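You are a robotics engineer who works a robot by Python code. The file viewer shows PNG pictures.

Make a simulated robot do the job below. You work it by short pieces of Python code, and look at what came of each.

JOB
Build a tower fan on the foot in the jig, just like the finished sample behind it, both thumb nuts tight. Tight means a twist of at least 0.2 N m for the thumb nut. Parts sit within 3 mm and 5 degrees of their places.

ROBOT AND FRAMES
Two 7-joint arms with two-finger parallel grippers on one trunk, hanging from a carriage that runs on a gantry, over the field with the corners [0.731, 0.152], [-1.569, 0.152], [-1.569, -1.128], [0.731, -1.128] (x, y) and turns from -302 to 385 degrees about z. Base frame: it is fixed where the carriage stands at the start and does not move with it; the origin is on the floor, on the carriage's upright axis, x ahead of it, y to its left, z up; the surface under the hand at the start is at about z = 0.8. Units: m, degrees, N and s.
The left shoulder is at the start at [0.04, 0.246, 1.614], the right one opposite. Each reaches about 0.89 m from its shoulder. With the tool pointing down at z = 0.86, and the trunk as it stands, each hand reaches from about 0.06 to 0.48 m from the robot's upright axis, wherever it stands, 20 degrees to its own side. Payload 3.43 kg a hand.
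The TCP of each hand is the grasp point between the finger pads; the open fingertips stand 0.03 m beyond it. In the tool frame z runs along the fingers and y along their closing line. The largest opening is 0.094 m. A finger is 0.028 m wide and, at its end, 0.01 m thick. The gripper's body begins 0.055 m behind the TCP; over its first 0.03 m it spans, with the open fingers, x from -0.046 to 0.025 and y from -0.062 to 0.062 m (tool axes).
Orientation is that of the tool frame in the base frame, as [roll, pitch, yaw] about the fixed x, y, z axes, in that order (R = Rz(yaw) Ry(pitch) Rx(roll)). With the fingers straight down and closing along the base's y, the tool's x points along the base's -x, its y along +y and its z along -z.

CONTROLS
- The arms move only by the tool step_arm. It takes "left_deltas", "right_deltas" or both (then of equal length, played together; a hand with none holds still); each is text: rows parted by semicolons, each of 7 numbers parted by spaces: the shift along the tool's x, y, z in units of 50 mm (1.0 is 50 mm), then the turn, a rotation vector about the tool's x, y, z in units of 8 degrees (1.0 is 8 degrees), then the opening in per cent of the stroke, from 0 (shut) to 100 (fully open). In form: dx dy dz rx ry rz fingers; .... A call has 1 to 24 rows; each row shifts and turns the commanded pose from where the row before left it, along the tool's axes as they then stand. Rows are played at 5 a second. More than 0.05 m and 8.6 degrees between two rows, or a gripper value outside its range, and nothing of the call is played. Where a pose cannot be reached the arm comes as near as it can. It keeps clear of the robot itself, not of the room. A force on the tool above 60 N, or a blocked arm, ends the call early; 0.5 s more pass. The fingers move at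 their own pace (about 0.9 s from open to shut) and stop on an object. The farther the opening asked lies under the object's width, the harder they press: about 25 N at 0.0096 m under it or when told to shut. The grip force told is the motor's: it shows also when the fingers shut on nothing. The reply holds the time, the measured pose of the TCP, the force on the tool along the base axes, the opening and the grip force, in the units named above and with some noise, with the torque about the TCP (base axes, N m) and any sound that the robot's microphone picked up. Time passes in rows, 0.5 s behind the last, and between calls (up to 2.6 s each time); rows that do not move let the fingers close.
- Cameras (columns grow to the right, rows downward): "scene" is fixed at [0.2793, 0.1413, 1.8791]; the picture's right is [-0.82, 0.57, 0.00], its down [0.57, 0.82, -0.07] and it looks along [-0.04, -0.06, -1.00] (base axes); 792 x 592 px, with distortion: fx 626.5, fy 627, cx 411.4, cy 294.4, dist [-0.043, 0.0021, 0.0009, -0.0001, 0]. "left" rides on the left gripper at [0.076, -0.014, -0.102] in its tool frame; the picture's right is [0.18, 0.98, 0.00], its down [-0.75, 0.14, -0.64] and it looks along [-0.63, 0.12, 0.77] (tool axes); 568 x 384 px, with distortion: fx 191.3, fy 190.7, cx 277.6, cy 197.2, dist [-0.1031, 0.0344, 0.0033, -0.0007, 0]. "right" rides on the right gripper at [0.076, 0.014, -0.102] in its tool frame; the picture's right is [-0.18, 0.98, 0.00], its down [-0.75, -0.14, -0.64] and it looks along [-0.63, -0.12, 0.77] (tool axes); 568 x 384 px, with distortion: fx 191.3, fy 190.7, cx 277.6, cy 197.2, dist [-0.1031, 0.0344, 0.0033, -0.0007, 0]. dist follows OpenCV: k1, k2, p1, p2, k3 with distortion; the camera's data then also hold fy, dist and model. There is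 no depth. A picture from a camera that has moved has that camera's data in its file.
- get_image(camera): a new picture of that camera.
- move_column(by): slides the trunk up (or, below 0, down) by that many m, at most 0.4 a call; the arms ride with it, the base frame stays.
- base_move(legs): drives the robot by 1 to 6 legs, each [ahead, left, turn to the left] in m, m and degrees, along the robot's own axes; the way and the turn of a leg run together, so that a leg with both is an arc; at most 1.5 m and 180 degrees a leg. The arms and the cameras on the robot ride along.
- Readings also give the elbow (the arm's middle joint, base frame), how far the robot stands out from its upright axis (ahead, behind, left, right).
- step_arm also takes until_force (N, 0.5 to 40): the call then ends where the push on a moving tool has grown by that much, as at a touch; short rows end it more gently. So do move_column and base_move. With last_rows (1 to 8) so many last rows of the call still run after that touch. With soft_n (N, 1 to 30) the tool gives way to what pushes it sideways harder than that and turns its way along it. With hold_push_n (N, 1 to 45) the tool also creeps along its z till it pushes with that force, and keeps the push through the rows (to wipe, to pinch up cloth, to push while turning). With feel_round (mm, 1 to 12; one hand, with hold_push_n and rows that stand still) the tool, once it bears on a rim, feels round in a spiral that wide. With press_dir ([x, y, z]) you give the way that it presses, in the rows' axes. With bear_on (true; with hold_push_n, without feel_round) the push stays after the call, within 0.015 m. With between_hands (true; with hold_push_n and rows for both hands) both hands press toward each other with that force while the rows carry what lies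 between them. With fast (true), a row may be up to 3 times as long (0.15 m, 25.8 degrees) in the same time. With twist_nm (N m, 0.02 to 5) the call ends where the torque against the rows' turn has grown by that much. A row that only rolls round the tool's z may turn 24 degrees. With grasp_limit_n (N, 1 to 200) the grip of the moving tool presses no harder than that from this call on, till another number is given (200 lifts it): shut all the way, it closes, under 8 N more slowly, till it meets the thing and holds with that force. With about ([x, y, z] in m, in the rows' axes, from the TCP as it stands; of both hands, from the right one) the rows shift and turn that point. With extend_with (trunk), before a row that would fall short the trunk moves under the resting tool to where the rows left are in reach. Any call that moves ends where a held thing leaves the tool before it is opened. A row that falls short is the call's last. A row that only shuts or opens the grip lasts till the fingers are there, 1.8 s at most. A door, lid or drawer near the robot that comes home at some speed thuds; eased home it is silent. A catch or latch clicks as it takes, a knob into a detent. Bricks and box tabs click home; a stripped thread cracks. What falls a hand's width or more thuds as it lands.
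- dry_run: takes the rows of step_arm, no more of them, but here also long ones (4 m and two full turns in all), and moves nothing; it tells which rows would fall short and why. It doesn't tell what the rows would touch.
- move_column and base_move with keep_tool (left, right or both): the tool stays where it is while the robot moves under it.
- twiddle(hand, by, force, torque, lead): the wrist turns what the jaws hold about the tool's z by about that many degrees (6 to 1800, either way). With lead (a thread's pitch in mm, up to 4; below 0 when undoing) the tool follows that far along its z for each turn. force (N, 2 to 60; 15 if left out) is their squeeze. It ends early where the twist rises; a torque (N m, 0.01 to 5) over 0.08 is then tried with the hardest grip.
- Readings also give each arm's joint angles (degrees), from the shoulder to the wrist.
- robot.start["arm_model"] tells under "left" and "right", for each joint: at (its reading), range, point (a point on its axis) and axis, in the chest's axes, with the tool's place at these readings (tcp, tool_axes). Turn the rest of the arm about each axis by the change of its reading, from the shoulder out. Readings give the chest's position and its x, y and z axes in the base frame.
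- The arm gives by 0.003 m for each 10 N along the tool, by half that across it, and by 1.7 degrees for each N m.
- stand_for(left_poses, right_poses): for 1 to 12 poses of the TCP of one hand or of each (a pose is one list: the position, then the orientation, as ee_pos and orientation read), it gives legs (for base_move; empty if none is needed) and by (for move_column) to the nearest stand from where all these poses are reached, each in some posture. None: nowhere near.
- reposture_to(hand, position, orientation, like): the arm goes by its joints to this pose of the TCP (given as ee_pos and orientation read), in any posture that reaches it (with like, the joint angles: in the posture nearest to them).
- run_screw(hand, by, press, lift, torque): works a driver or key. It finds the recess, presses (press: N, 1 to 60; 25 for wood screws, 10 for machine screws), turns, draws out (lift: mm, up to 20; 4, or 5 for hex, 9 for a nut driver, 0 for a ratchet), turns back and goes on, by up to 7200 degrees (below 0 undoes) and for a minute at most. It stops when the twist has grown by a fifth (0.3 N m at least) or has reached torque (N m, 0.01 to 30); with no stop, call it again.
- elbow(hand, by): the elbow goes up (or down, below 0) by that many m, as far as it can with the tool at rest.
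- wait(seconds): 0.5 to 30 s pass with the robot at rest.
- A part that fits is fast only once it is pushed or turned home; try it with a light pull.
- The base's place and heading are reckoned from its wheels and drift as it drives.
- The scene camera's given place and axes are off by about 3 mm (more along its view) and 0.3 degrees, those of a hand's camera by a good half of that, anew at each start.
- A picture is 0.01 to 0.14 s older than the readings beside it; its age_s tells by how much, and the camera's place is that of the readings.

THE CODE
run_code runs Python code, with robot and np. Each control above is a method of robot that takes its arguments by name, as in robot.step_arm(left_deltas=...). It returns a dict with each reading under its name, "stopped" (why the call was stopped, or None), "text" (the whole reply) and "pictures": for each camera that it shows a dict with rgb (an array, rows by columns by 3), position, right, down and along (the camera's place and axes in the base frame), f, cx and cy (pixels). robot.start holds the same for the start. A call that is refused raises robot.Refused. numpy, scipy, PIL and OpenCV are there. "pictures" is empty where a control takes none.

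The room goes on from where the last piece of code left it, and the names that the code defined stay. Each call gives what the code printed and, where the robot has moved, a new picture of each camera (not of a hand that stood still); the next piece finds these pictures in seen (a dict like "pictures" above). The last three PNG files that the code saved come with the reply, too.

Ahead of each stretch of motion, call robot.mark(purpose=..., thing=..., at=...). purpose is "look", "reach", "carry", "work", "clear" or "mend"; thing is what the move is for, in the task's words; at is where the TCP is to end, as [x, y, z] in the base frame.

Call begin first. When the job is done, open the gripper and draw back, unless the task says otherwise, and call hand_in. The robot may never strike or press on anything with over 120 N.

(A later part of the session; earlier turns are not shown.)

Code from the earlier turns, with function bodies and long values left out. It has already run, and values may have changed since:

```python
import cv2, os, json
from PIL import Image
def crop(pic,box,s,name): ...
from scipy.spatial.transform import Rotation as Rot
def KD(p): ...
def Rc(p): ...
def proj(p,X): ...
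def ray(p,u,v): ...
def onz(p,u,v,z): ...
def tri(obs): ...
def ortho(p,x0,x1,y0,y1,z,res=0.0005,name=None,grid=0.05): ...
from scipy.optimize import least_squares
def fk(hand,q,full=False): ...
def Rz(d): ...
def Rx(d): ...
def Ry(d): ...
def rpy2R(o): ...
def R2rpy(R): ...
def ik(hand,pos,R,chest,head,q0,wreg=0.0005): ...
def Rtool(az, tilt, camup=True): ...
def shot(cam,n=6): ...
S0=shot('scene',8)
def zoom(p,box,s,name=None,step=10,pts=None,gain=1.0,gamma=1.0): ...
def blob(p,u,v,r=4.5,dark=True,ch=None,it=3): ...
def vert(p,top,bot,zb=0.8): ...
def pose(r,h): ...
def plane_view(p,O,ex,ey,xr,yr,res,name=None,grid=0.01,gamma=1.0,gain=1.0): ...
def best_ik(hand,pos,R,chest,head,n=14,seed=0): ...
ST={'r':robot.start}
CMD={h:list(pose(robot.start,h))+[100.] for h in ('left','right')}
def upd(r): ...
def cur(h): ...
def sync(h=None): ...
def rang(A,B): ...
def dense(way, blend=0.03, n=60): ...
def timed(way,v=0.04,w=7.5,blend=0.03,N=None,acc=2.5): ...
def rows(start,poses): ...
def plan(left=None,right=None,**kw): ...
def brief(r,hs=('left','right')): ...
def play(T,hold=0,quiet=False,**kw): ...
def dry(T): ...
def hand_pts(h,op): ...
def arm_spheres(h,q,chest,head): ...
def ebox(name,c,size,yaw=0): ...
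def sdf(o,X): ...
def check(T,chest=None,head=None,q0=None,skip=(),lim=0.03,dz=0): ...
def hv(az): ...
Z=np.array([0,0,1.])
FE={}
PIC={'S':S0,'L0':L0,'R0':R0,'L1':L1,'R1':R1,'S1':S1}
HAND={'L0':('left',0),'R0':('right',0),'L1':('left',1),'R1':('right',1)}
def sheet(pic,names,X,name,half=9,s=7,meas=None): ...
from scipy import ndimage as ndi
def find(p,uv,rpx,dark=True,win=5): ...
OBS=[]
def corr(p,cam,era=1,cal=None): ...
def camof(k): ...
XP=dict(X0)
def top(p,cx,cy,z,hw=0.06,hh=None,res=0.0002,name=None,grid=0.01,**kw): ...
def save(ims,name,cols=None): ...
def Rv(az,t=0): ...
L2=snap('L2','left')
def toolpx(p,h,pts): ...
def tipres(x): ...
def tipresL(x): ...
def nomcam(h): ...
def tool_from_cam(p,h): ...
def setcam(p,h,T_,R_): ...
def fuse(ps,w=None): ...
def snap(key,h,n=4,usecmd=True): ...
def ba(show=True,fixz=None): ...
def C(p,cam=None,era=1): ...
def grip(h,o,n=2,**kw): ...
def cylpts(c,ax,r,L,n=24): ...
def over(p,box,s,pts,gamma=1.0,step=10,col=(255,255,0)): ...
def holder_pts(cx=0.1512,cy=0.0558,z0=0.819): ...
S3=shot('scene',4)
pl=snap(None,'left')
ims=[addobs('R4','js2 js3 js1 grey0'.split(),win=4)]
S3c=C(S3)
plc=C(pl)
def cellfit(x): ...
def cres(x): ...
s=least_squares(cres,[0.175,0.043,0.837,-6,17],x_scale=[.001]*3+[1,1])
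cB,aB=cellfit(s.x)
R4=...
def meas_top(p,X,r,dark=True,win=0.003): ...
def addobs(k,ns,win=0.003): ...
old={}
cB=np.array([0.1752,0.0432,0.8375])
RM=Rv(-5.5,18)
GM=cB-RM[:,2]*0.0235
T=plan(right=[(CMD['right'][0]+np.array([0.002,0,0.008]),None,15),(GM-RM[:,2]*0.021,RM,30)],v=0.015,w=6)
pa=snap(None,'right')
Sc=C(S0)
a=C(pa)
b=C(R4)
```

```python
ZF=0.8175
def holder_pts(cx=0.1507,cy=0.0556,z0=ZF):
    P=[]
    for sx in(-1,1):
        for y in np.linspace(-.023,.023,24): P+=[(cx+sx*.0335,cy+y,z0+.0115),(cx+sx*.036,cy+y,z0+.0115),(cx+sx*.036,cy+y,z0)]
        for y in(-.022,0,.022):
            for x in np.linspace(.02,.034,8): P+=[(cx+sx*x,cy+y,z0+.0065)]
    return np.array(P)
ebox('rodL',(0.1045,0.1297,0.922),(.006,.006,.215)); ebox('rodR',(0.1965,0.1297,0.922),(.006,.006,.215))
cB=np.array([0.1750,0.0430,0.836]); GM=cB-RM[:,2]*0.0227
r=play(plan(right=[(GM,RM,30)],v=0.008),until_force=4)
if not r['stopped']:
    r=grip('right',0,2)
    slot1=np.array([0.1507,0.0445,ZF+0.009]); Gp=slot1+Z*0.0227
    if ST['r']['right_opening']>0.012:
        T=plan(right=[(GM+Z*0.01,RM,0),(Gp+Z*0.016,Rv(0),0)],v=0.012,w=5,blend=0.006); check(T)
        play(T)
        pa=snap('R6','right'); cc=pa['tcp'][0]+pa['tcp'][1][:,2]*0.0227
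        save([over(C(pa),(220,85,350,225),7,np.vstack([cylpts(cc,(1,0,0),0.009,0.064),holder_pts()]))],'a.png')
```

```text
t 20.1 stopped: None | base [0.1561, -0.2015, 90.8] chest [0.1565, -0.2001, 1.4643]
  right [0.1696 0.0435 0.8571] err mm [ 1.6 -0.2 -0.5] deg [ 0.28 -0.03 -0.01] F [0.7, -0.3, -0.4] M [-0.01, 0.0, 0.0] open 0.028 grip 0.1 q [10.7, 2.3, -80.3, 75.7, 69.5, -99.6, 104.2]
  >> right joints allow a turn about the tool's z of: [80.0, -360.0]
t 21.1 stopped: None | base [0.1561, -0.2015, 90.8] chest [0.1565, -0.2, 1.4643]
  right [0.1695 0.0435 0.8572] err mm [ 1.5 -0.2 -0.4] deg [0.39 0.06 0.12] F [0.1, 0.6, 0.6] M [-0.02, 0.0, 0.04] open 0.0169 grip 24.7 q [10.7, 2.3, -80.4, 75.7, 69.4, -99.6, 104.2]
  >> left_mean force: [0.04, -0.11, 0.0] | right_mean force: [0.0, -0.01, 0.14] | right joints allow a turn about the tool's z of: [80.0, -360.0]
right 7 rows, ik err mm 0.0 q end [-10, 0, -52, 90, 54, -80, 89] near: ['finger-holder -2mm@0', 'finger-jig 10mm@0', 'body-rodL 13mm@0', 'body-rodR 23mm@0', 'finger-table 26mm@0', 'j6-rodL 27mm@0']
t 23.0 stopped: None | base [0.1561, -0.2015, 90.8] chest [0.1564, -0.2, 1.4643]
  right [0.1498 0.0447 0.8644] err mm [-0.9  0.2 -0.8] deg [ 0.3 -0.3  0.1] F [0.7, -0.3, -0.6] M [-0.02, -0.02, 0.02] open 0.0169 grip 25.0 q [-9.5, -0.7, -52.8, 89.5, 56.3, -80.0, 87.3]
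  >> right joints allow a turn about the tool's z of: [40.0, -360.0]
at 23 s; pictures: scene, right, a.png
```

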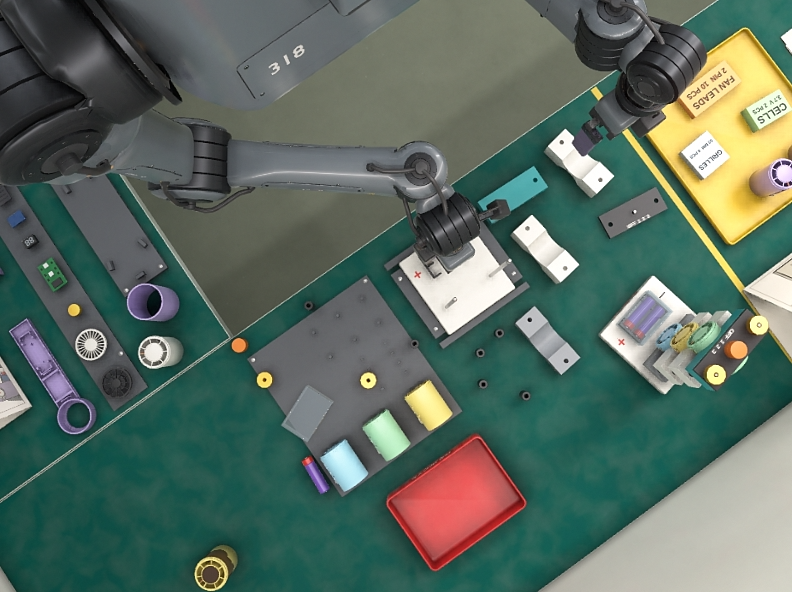

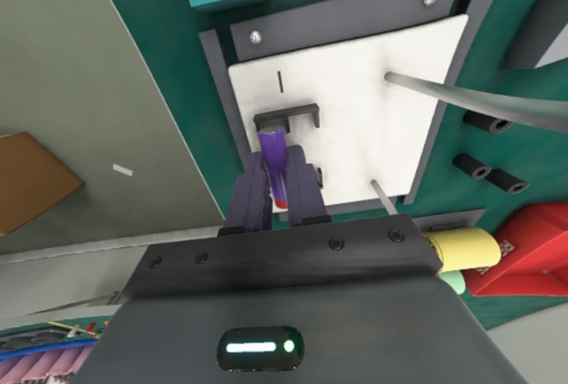

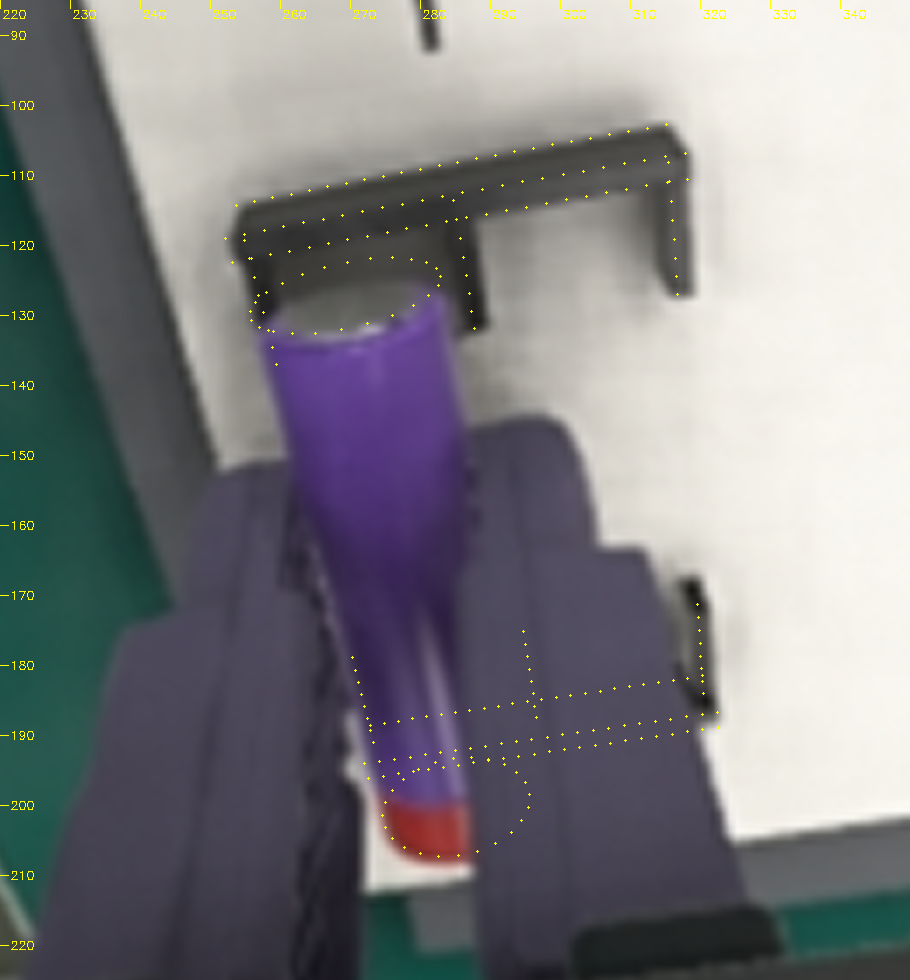

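```python
def snap(key,h,n=4):
    p=shot(h,n); a=tool_from_cam(p,h); p['raw']=a
    setcam(p,h,*fuse([a,cur(h)],[1,4]))
    if key: PIC[key]=p; HAND[key]=(h,1)
    p['h']=h; return p
robot.mark(purpose='carry',thing='first cell',at=Gp.tolist())
r=play(plan(right=[(Gp+np.array([-0.0003,0,-0.001]),Rv(0),0)],v=0.004),until_force=3)
pa=snap(None,'right'); cc=pa['tcp'][0]+pa['tcp'][1][:,2]*0.0227
save([over(C(pa),(220,95,350,225),7,np.vstack([cylpts(cc,(1,0,0),0.009,0.064),holder_pts()]))],'a.png')
```

```text
t 24.4 stopped: stopped in row 4 (right hand): the force on the tool changed by as much as was asked; the commanded pose now lies on the row's line, as far along as the tool got | base [0.1561, -0.2015, 90.8] chest [0.1565, -0.2, 1.4643]
  right [0.1497 0.0438 0.8598] err mm [-0.7 -0.7 11.6] deg [ 0.3 -0.4  0. ] F [-0.5, 0.4, 0.2] M [0.03, -0.02, -0.03] open 0.0169 grip 25.2 q [-10.1, -1.5, -51.4, 88.5, 55.1, -78.6, 87.1]
  >> right joints allow a turn about the tool's z of: [30.0, -360.0] | stopped in row 4 (right hand): the force on the tool changed by as much as was asked; the commanded pose now lies on the row's line, as far along as the tool got
at 24 s; pictures: scene, right, a.png
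```

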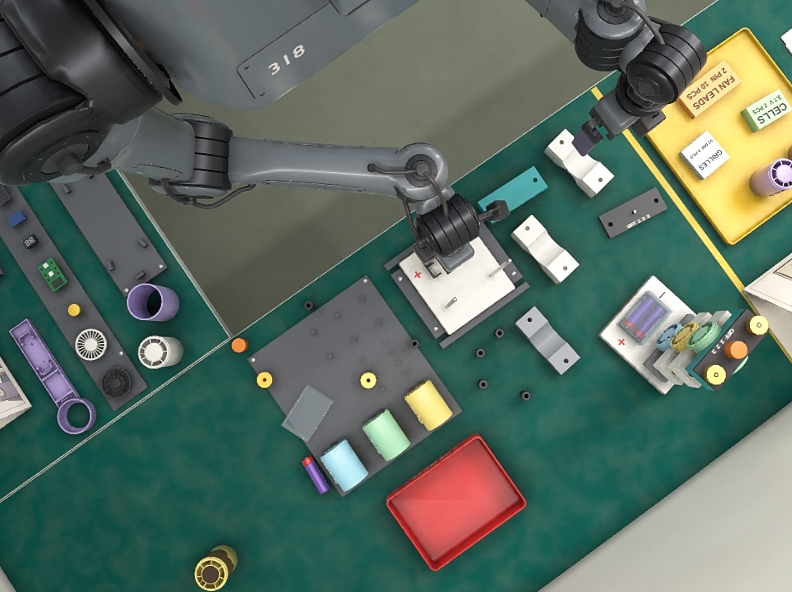

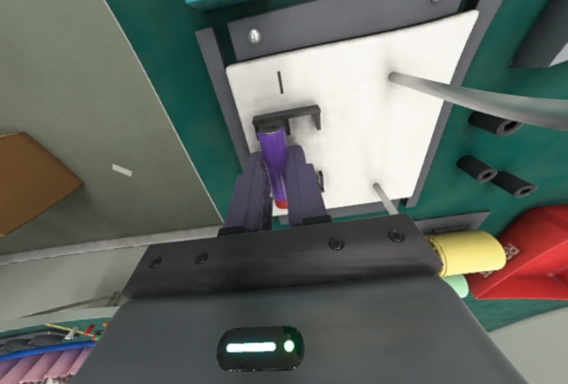

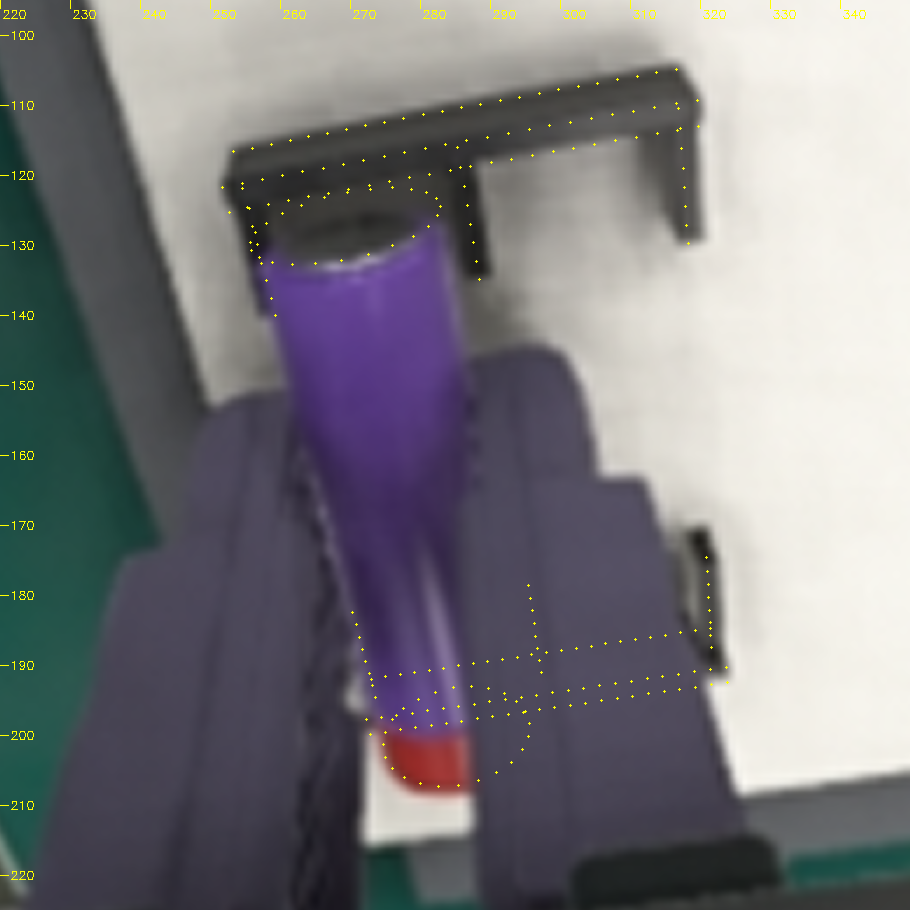

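```python
p0=cur('right')[0]
r=play(plan(right=[((0.1486,0.0443,p0[2]+0.0007),Rv(0),0),((0.1486,0.0443,0.8482),Rv(0),0)],v=0.003,blend=0.0005),until_force=3)
pa=snap(None,'right'); cc=pa['tcp'][0]+pa['tcp'][1][:,2]*0.0227
save([over(C(pa),(220,95,350,225),7,np.vstack([cylpts(cc,(1,0,0),0.009,0.064),holder_pts()]))],'a.png')
```

```text
t 25.5 stopped: stopped in row 3 (right hand): the force on the tool changed by as much as was asked; the commanded pose now lies on the row's line, as far along as the tool got | base [0.1561, -0.2015, 90.8] chest [0.1565, -0.2, 1.4643]
  right [0.1494 0.0445 0.8603] err mm [ 0.8  0.2 12.1] deg [ 0.1  0.2 -0.1] F [0.7, 0.7, 0.1] M [0.04, -0.04, 0.0] open 0.0169 grip 25.3 q [-10.8, -1.9, -50.4, 88.9, 54.2, -78.2, 86.8]
  >> right joints allow a turn about the tool's z of: [30.0, -360.0] | stopped in row 3 (right hand): the force on the tool changed by as much as was asked; the commanded pose now lies on the row's line, as far along as the tool got
at 26 s; pictures: scene, a.png
```

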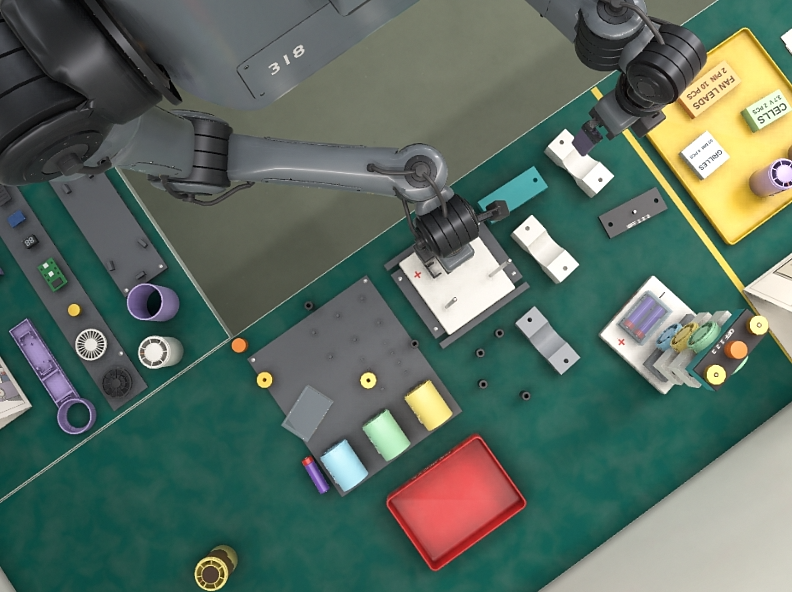

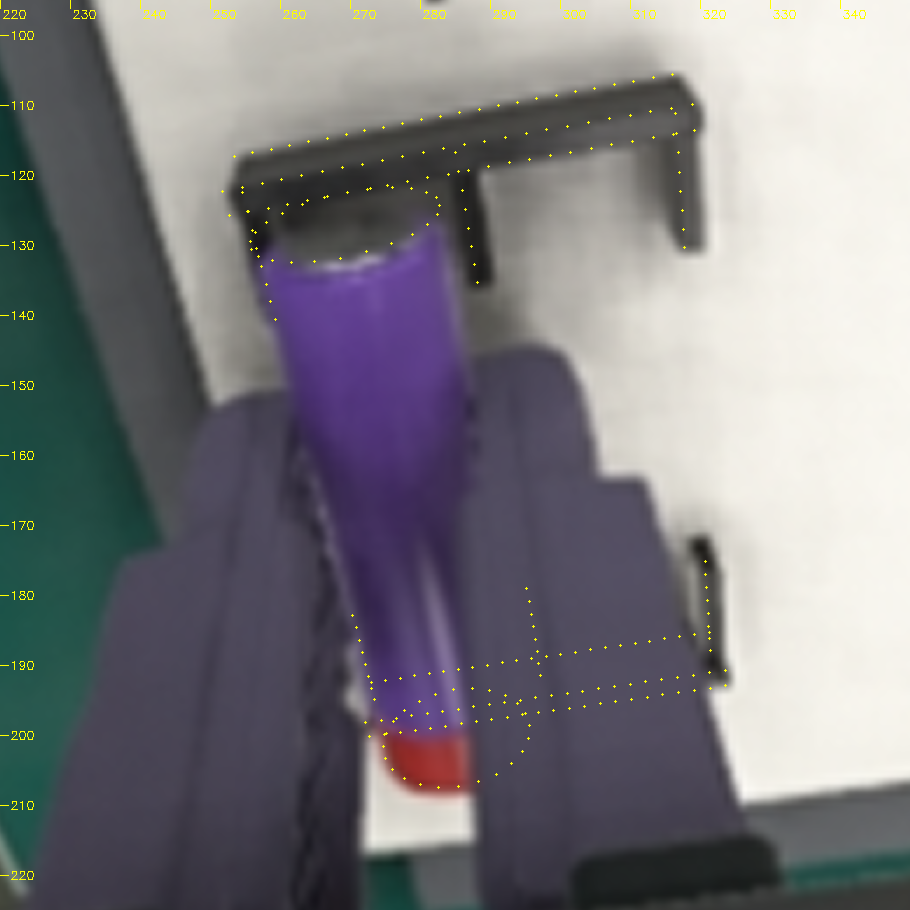

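```python
p0=CMD['right'][0].copy(); R_=CMD['right'][1]
r=play({'right':[(p0-Z*0.0012,R_,0)]*4})
pa=snap(None,'right'); cc=pa['tcp'][0]+pa['tcp'][1][:,2]*0.0227
save([zoom(pa,(240,105,300,145),14,gamma=0.55),zoom(shot('scene',4),(405,235,455,285),11)],'a.png')
```

```text
t 26.4 stopped: None | base [0.1561, -0.2015, 90.8] chest [0.1565, -0.2, 1.4643]
  right [0.1495 0.0449 0.8601] err mm [0.1 0.4 1. ] deg [-0.1 -0.1  0. ] F [-0.6, -0.1, 2.8] M [-0.04, -0.17, -0.01] open 0.0169 grip 25.3 q [-10.6, -2.0, -50.5, 88.6, 54.4, -78.4, 86.8]
  >> left_mean force: [0.34, 0.32, -0.18] | right_mean force: [-0.28, -1.08, 3.58] | right joints allow a turn about the tool's z of: [30.0, -360.0]
at 26 s; pictures: scene, a.png
```

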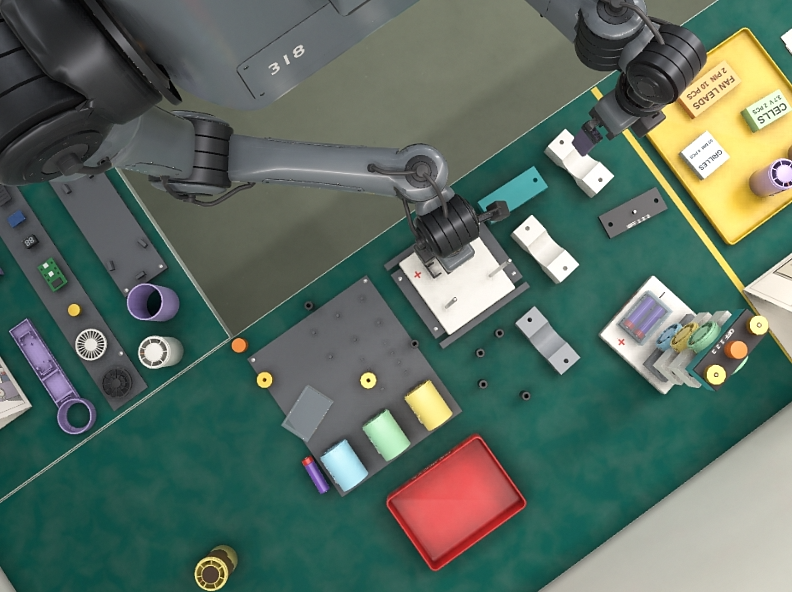

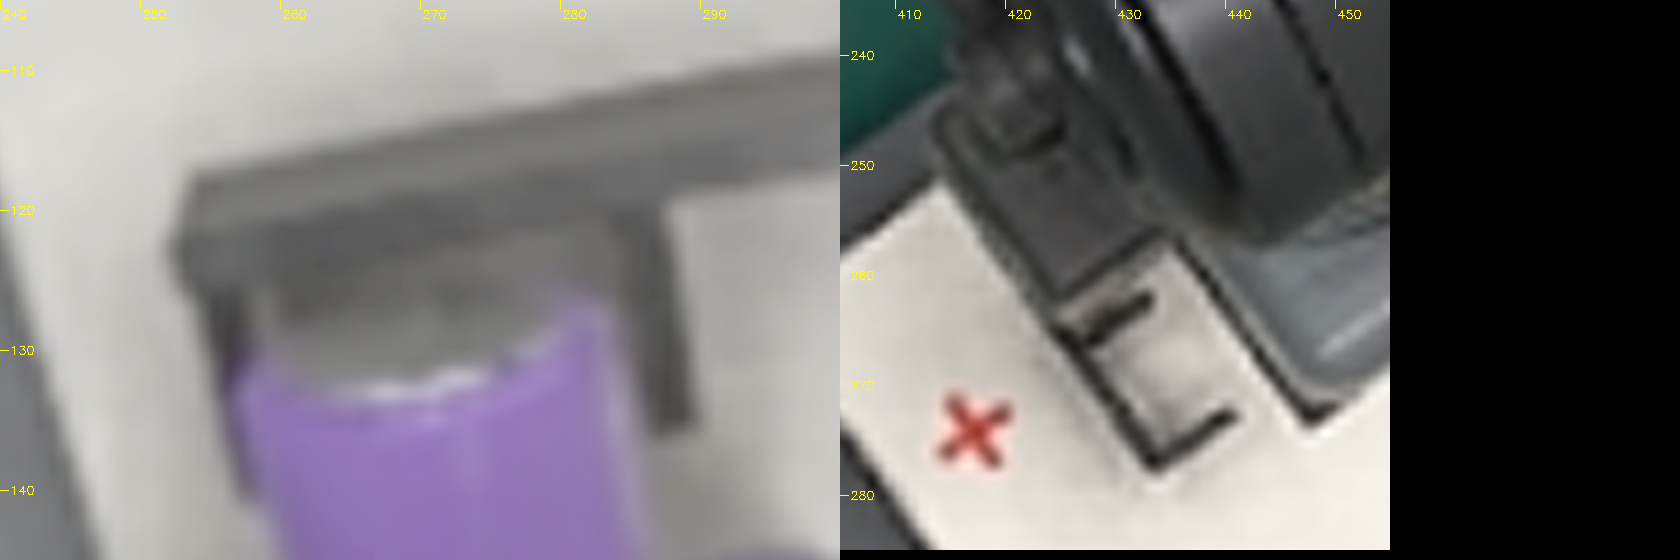

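```python
d=np.array
way=[(p0+d([-0.0021,0,-0.0018]),Rv(0,4),0),(p0+d([-0.0034,0,-0.0018]),Rv(0,4),0),(p0+d([-0.0012,0,-0.0045]),Rv(0),0),(p0+d([-0.0010,0,-0.0118]),Rv(0),0)]
r=play(plan(right=way,v=0.003,w=2,blend=0.0003),until_force=7)
pa=snap(None,'right'); cc=pa['tcp'][0]+pa['tcp'][1][:,2]*0.0227
save([over(C(pa),(220,95,350,225),7,np.vstack([cylpts(cc,(1,0,0),0.009,0.064),holder_pts()]))],'a.png')
```

```text
t 28.5 stopped: None | base [0.1561, -0.2015, 90.8] chest [0.1565, -0.2, 1.4644]
  right [0.1496 0.0445 0.8484] err mm [ 1.2  0.  -0.1] deg [-0.4  0.3  0.2] F [0.0, -0.3, 3.5] M [-0.04, 0.1, 0.04] open 0.0169 grip 25.1 q [-11.8, -3.8, -47.5, 86.7, 51.6, -76.2, 86.3]
  >> right joints allow a turn about the tool's z of: [20.0, -360.0]
at 29 s; pictures: scene, right, a.png
```

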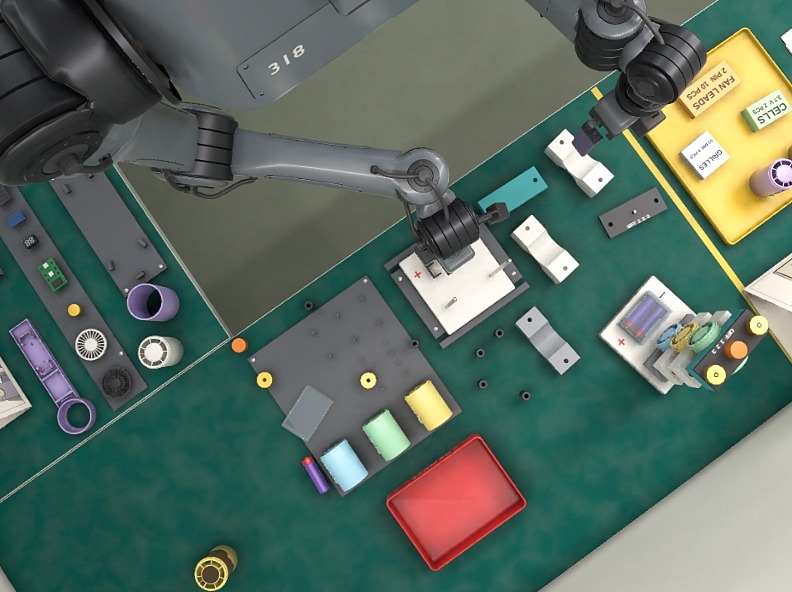

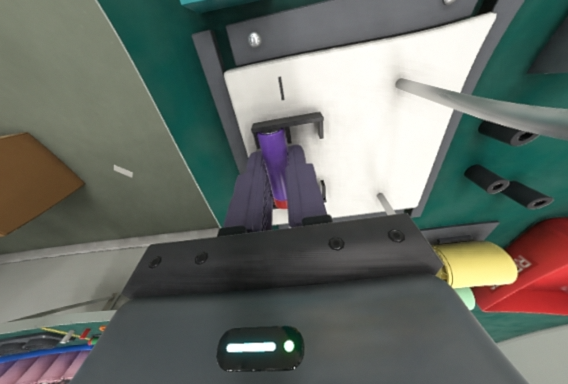

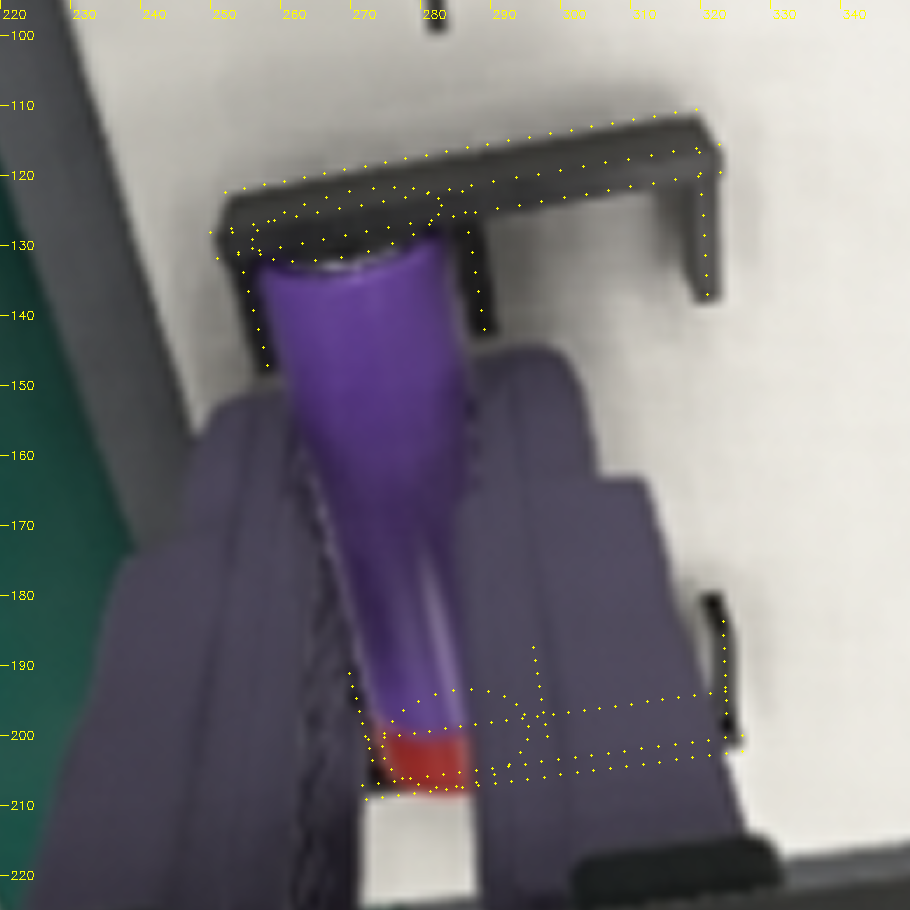

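```python
Sc=C(S0)
def seg_rect(p,cx,cy,z,hw,hh,fn,res=0.0002):
    im=top(p,cx,cy,z,hw,hh,res,grid=0); m=fn(im.astype(float))
    lab,n=ndi.label(m); k=lab[m.shape[0]//2,m.shape[1]//2] or (np.argmax(np.bincount(lab.ravel())[1:])+1); m=ndi.binary_fill_holes(lab==k)
    r_,c_=np.nonzero(m); P_=np.c_[cx-hw+c_*res,cy+hh-r_*res]; c=P_.mean(0); w,v=np.linalg.eigh(np.cov(P_.T))
    return c,np.degrees(np.arctan2(v[1,1],v[0,1]))%180,np.sqrt(12*w[::-1]),im*(0.6+0.4*m[...,None])
c,a,sz,im=seg_rect(Sc,0.54,0.231,0.8097,0.03,0.05,lambda i:(i[...,0]>i[...,1]+2)); print(c,a,sz)
save([im.astype(np.uint8),top(Sc,0.54,0.231,0.8097,0.04,0.05),top(Sc,0.49,0.14,0.829,0.06,0.05)],'a.png')
B2=np.r_[c,0.8097]; az2=a-90; RB2=Rv(az2); G2=B2+hv(az2)*0.003+Z*0.0265
ebox('dB',(0.492,0.247,0.835),(.053,.074,.054)); ebox('dG',(0.405,0.247,0.835),(.053,.074,.054)); ebox('dY',(0.319,0.247,0.835),(.053,.074,.054)); ebox('lid',(0.488,0.139,0.818),(.079,.051,.022),21.5)
p0=CMD['right'][0]
T=plan(right=[(p0+Z*0.05,None,30),((0.30,0.045,0.94),None,60),(G2+Z*0.12,RB2,82),(G2+Z*0.035,RB2,82)],blend=0.04,v=0.045)
check(T); dry(T)
```

```text
[0.5387 0.2302] 85.3128281505633 [0.0661 0.0185]
right 15 rows, ik err mm 0.0 q end [9, -3, 20, 76, 44, -81, 33] near: ['finger-holder 2mm@0', 'finger-dB 12mm@13', 'finger-jig 14mm@0', 'finger-lid 16mm@14', 'body-rodR 18mm@2', 'body-rodL 23mm@0']
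right 15 rows; dry: every row is in reach
at 29 s; pictures: scene, a.png
```

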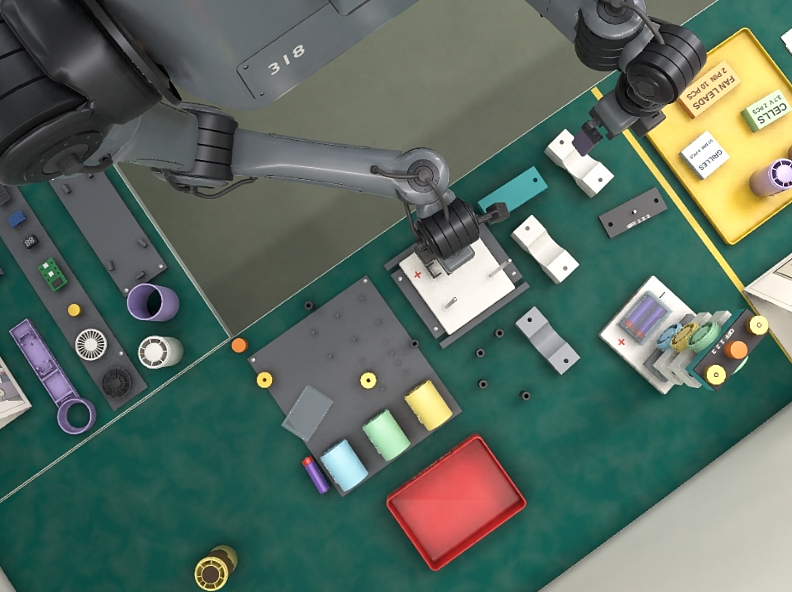

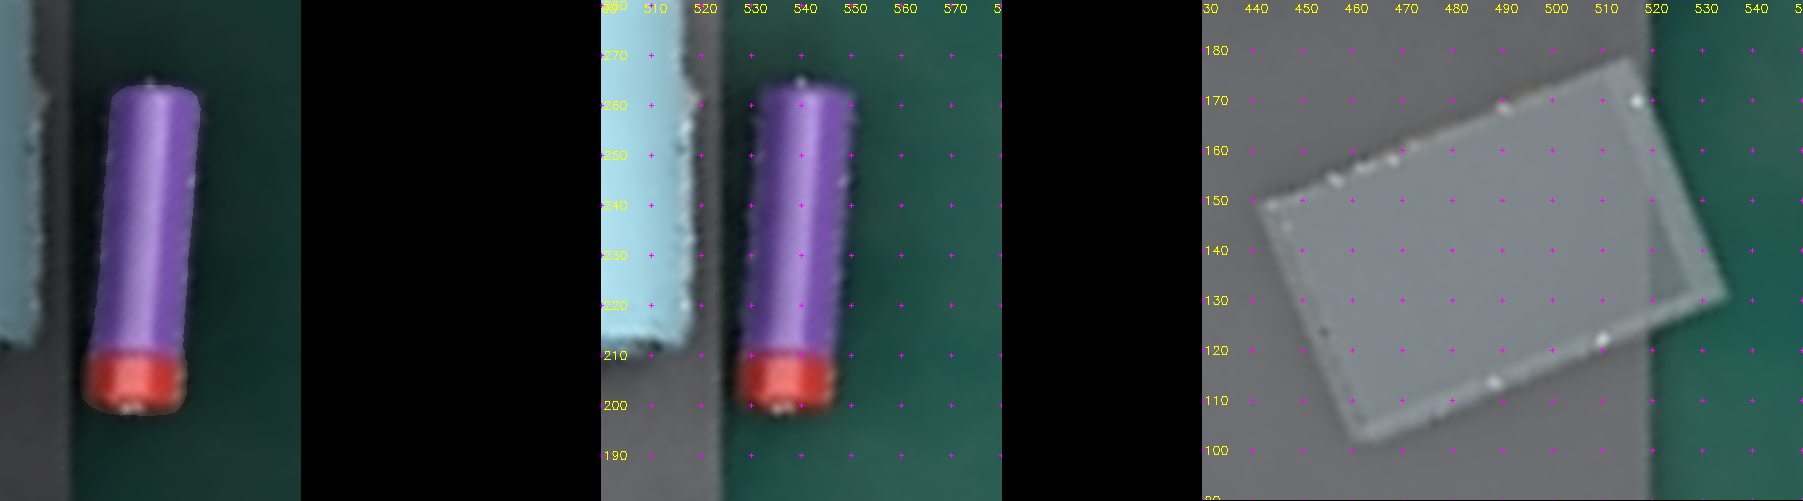

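```python
B2=np.array([0.5387,0.2313,0.8097]); az2=-3.8; RB2=Rv(az2); G2=B2+hv(az2)*0.004+Z*0.0262
robot.mark(purpose='clear',thing='first cell',at=(p0+Z*0.05).tolist())
grip('right',30,1,quiet=True)
robot.mark(purpose='reach',thing='second cell',at=G2.tolist())
T=plan(right=[(p0+Z*0.05,None,30),((0.30,0.04,0.94),None,60),(G2+Z*0.12,RB2,82),(G2+Z*0.035,RB2,82)],blend=0.04,v=0.045)
play(T)
pa=snap('R7','right'); S4=shot('scene',4)
save([over(C(pa),(190,90,370,210),5,cylpts(B2,hv(90+az2),0.009,0.065)),top(C(S4),0.152,0.055,0.8265,0.06,0.05)],'a.png')
```

```text
t 33.1 stopped: None | base [0.1561, -0.2015, 90.8] chest [0.1565, -0.2, 1.4643]
  right [0.5415 0.2336 0.8694] err mm [-1.2  2.6 -1.5] deg [-0.48  0.33  0.3 ] F [-0.4, 0.5, -0.4] M [-0.02, 0.01, 0.0] open 0.0769 grip 0.1 q [11.1, -3.2, 19.9, 73.8, 47.0, -80.9, 28.7]
  >> right joints allow a turn about the tool's z of: [240.0, -360.0]
at 33 s; pictures: scene, right, a.png
```

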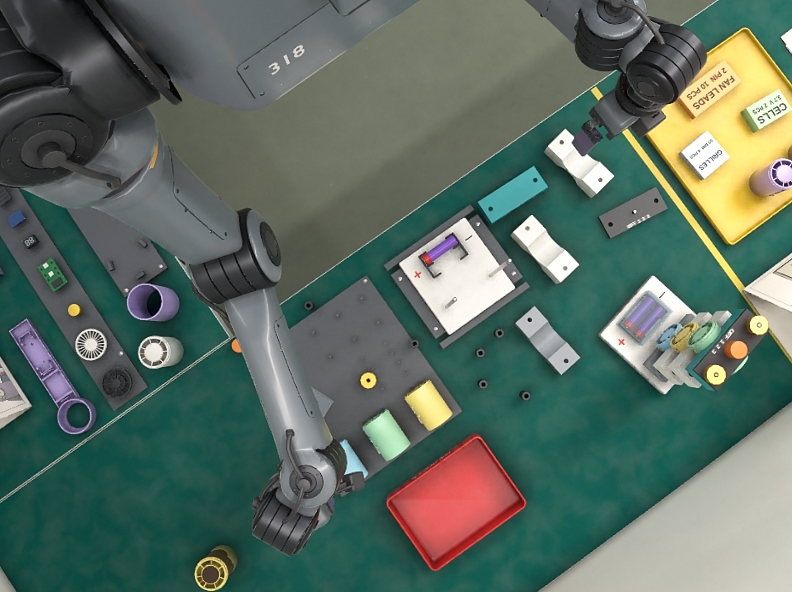

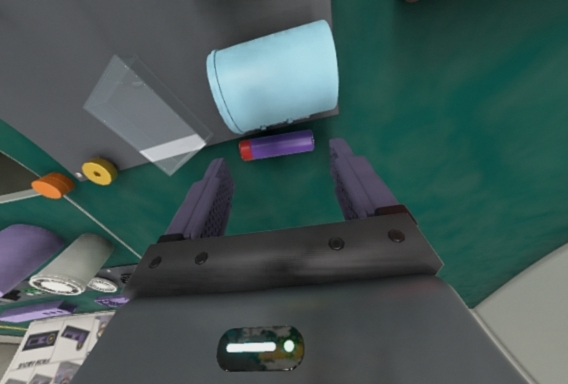

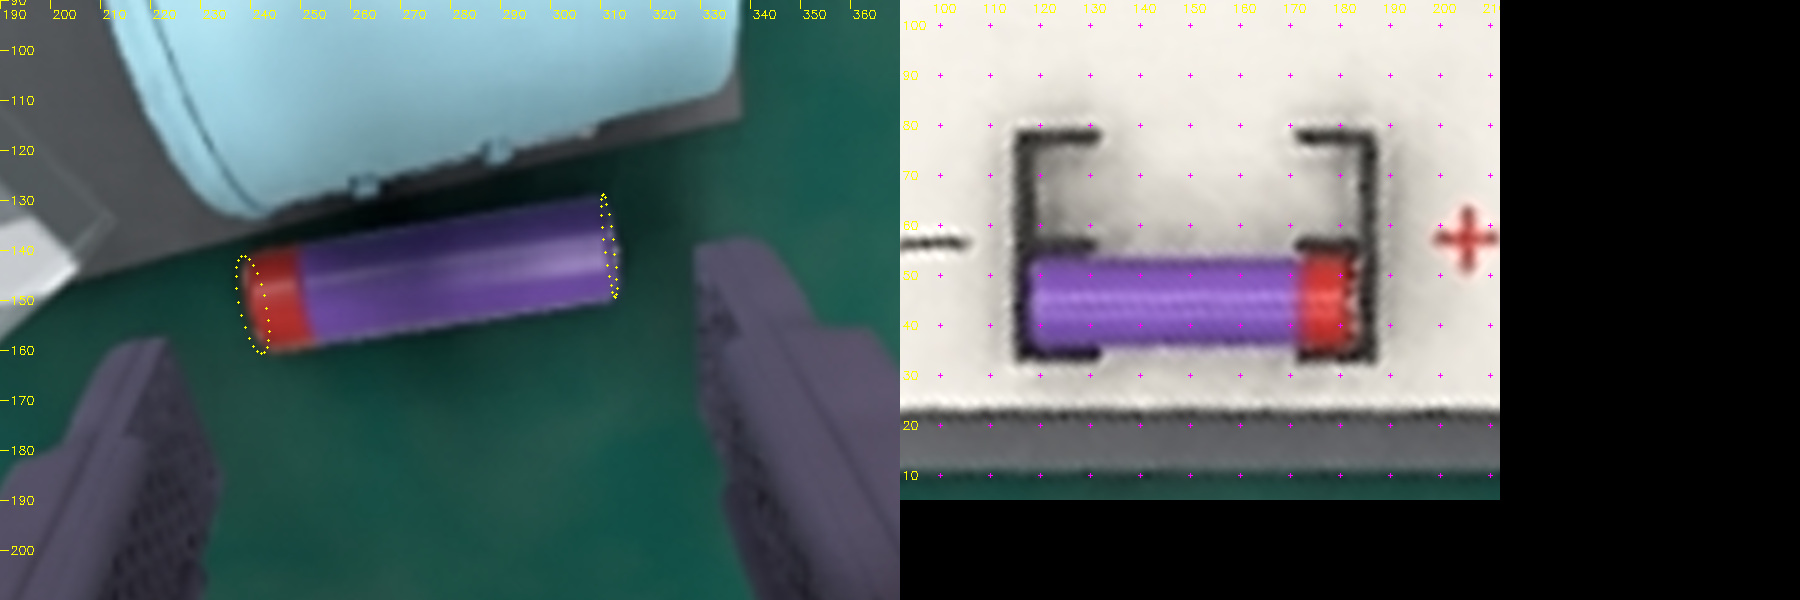

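```python
def skew(v): return np.array([[0,-v[2],v[1]],[v[2],0,-v[0]],[-v[1],v[0],0]])
COV={h:np.diag([.001]*3+[np.radians(.25)]*3)**2 for h in CMD}
def kprop(h,dp):
    F=np.eye(6); F[:3,3:]=-skew(dp); COV[h]=F@COV[h]@F.T+np.diag([0.0001+0.002*np.linalg.norm(dp)]*3+[1e-4]*3)**2
def kupd(h,meas=None,sp=0.0006,sa=0.25):
    p,R=meas or cur(h); y=np.r_[p-CMD[h][0],Rot.from_matrix(R@CMD[h][1].T).as_rotvec()]
    K=COV[h]@np.linalg.inv(COV[h]+np.diag([sp]*3+[np.radians(sa)]*3)**2); dx=K@y; COV[h]=(np.eye(6)-K)@COV[h]
    CMD[h][0]=CMD[h][0]+dx[:3]; CMD[h][1]=Rot.from_rotvec(dx[3:]).as_matrix()@CMD[h][1]; return dx
# replay the last long move into the filter
seat=p0+np.array([0.0007,0,-0.0005]); dp=CMD['right'][0]-p0; CMD['right'][0]=seat+dp
COV['right']=np.diag([.0006]*3+[np.radians(.35)]*3)**2; kprop('right',dp); print(kupd('right')*1000)
kupd('left')
def play(T,hold=0,quiet=False,free=True,**kw):
    T={h:list(t)+[t[-1]]*hold for h,t in T.items()}
    n=len(next(iter(T.values()))); k=int(np.ceil(n/24)); m=int(np.ceil(n/k)); i=0
    st={h:CMD[h][0].copy() for h in T}
    while i<n:
        a={h+'_deltas':'; '.join(rows(CMD[h],t[i:i+m])) for h,t in T.items()}
        r=upd(robot.step_arm(**a,**kw))
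        if r['stopped']:
            import re
            mm=re.search(r'row (\d+)',r['stopped']); j=int(mm.group(1)) if mm else m
            for h,t in T.items():
                seq=[tuple(CMD[h])]+t[i:i+m]; seq=seq[:min(len(seq),j+2)]; pm,Rm=cur(h); best=None
                for a_,b_ in zip(seq[:-1],seq[1:]):
                    w=Rot.from_matrix(a_[1].T@b_[1]).as_rotvec()
                    for s in np.linspace(0,1,21):
                        p=a_[0]*(1-s)+b_[0]*s; R=a_[1]@Rot.from_rotvec(w*s).as_matrix(); e=np.linalg.norm(p-pm)+rang(R,Rm)*0.001
                        if best is None or e<best[0]: best=(e,p,R,b_[2],b_[0]-a_[0])
                CMD[h]=[best[1],best[2],best[3]]; u=best[4]/(np.linalg.norm(best[4])+1e-9); COV[h][:3,:3]+=np.outer(u,u)*0.0008**2
            break
        for h,t in T.items(): CMD[h]=list(t[min(n,i+m)-1])
        i+=m
    for h in T: kprop(h,CMD[h][0]-st[h])
    if not quiet or r['stopped']: brief(r,list(T))
    for h in T:
        if free and np.linalg.norm(ST['r'][h+'_ft_force'])<2.6 and np.linalg.norm(CMD[h][0]-st[h])>0.004 and not r['stopped']: kupd(h)
    return r
def snap(key,h,n=4):
    p=shot(h,n); a=tool_from_cam(p,h); p['raw']=a
    setcam(p,h,*fuse([a,cur(h),CMD[h][:2]],[1,3,2]))
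    if key: PIC[key]=p; HAND[key]=(h,1)
    p['h']=h; return p
def grip(h,o,n=2,**kw): return play({h:[(CMD[h][0],CMD[h][1],o)]*n},**kw)
B2=np.array([0.5383,0.2318,0.8095]); G2=B2+hv(az2)*0.004+Z*0.026
r=play(plan(right=[(G2+Z*0.018,RB2,80),(G2,RB2,80)],v=0.012,blend=0.005),until_force=4)
if not r['stopped']: grip('right',0,2)
pa=snap(None,'right')
save([over(C(pa),(190,110,370,230),6,cylpts(B2,hv(90+az2),0.009,0.065))],'a.png')
```

```text
[-1.6976  2.5068 -1.1321 -4.7297  1.8532  5.5519]
t 35.0 stopped: None | base [0.1561, -0.2015, 90.8] chest [0.1564, -0.2, 1.4643]
  right [0.5434 0.2313 0.8352] err mm [ 1.1 -0.2 -0.3] deg [-0.2   0.01 -0.2 ] F [-0.1, 0.0, -0.6] M [0.01, -0.01, -0.04] open 0.0747 grip 0.0 q [13.4, -5.7, 26.9, 67.2, 41.1, -72.9, 29.6]
  >> right joints allow a turn about the tool's z of: [240.0, -360.0]
t 36.3 stopped: None | base [0.1561, -0.2015, 90.8] chest [0.1565, -0.2, 1.4643]
  right [0.5435 0.2314 0.8353] err mm [ 0.7  0.  -0. ] deg [-0.12 -0.07 -0.14] F [0.0, -0.5, -0.5] M [0.01, 0.0, -0.02] open 0.0642 grip 24.8 q [13.4, -5.7, 27.0, 67.3, 41.1, -72.9, 29.6]
  >> left_mean force: [0.01, 0.04, 0.08] | right_mean force: [0.06, -0.01, 0.1] | right joints allow a turn about the tool's z of: [240.0, -360.0]
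at 36 s; pictures: scene, right, a.png
```

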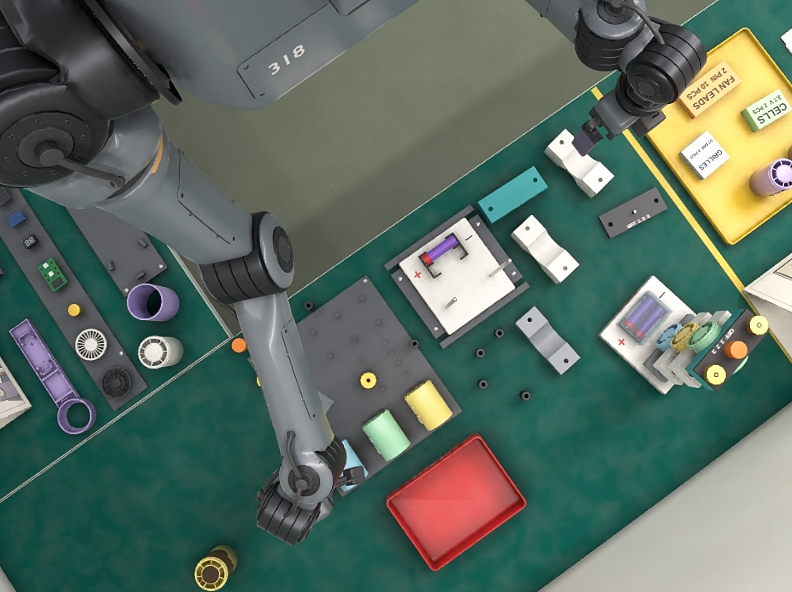

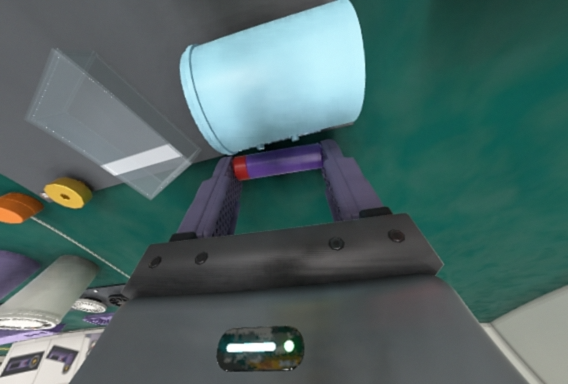

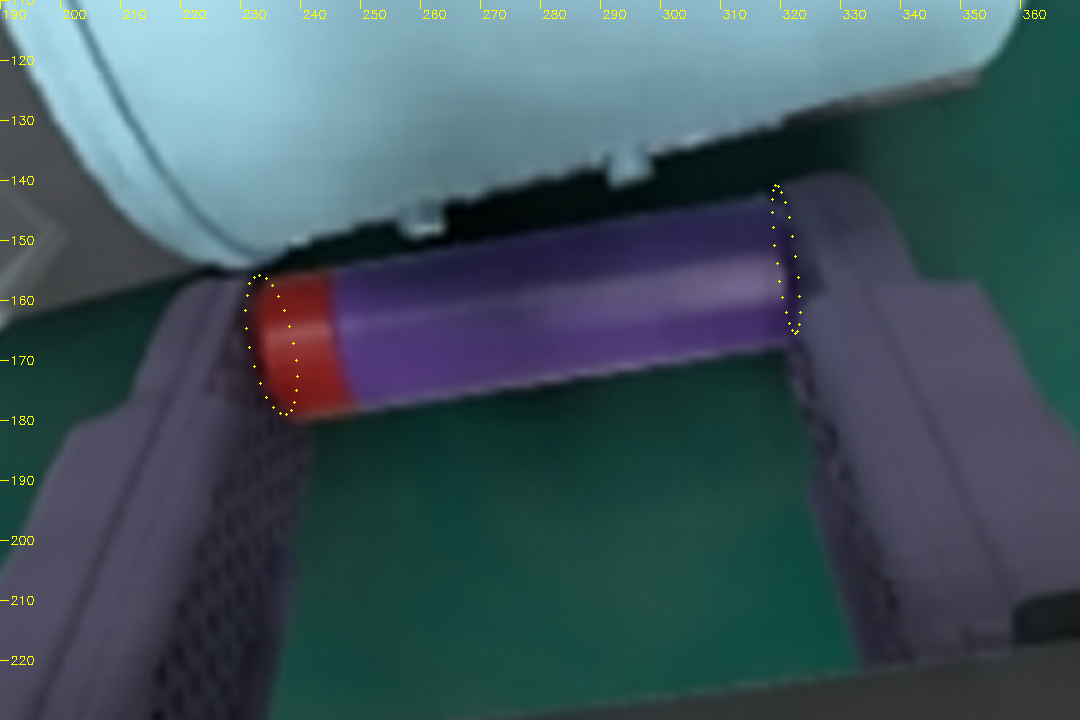

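```python
Gp=np.array([0.1507,0.0667+0.004,ZF+0.009+0.0258])
T=plan(right=[(G2+Z*0.10,RB2,0),((0.33,0.04,0.945),Rv(75),0),((0.17,0.045,0.91),Rv(90),0),(Gp+Z*0.018,Rv(90),0)],blend=[0.04,0.08,0.025],v=0.04)
check(T); dry(T)
robot.mark(purpose='carry',thing='second cell',at=(Gp+Z*0.006).tolist())
play(T)
pa=snap('R8','right'); T_,R_=pa['tcp']; cc=T_+R_@[0.004,0,0.0258]
save([over(C(pa),(200,90,360,210),8,np.vstack([cylpts(cc,R_[:,1],0.009,0.065),holder_pts()]))],'a.png')
```

```text
right 20 rows, ik err mm 0.0 q end [-6, 4, -50, 92, 26, -84, 25] near: ['finger-dB 9mm@0', 'finger-plate 10mm@0', 'finger-holder 10mm@19', 'j6-rodR 11mm@19', 'finger-table 15mm@0', 'body-rodR 19mm@18', 'j6-rodL 20mm@19', 'body-rodL 20mm@19', 'finger-jig 22mm@19']
right 20 rows; dry: every row is in reach
t 40.7 stopped: None | base [0.1561, -0.2015, 90.8] chest [0.1564, -0.2001, 1.4643]
  right [0.1499 0.0694 0.8683] err mm [-0.8 -1.3 -2. ] deg [ 0.   0.1 -0.3] F [-0.7, -0.7, -0.9] M [-0.01, 0.0, -0.01] open 0.0642 grip 24.8 q [-6.7, 3.5, -50.0, 91.8, 28.1, -83.9, 23.2]
  >> right joints allow a turn about the tool's z of: [80.0, -360.0]
at 41 s; pictures: scene, right, a.png
```

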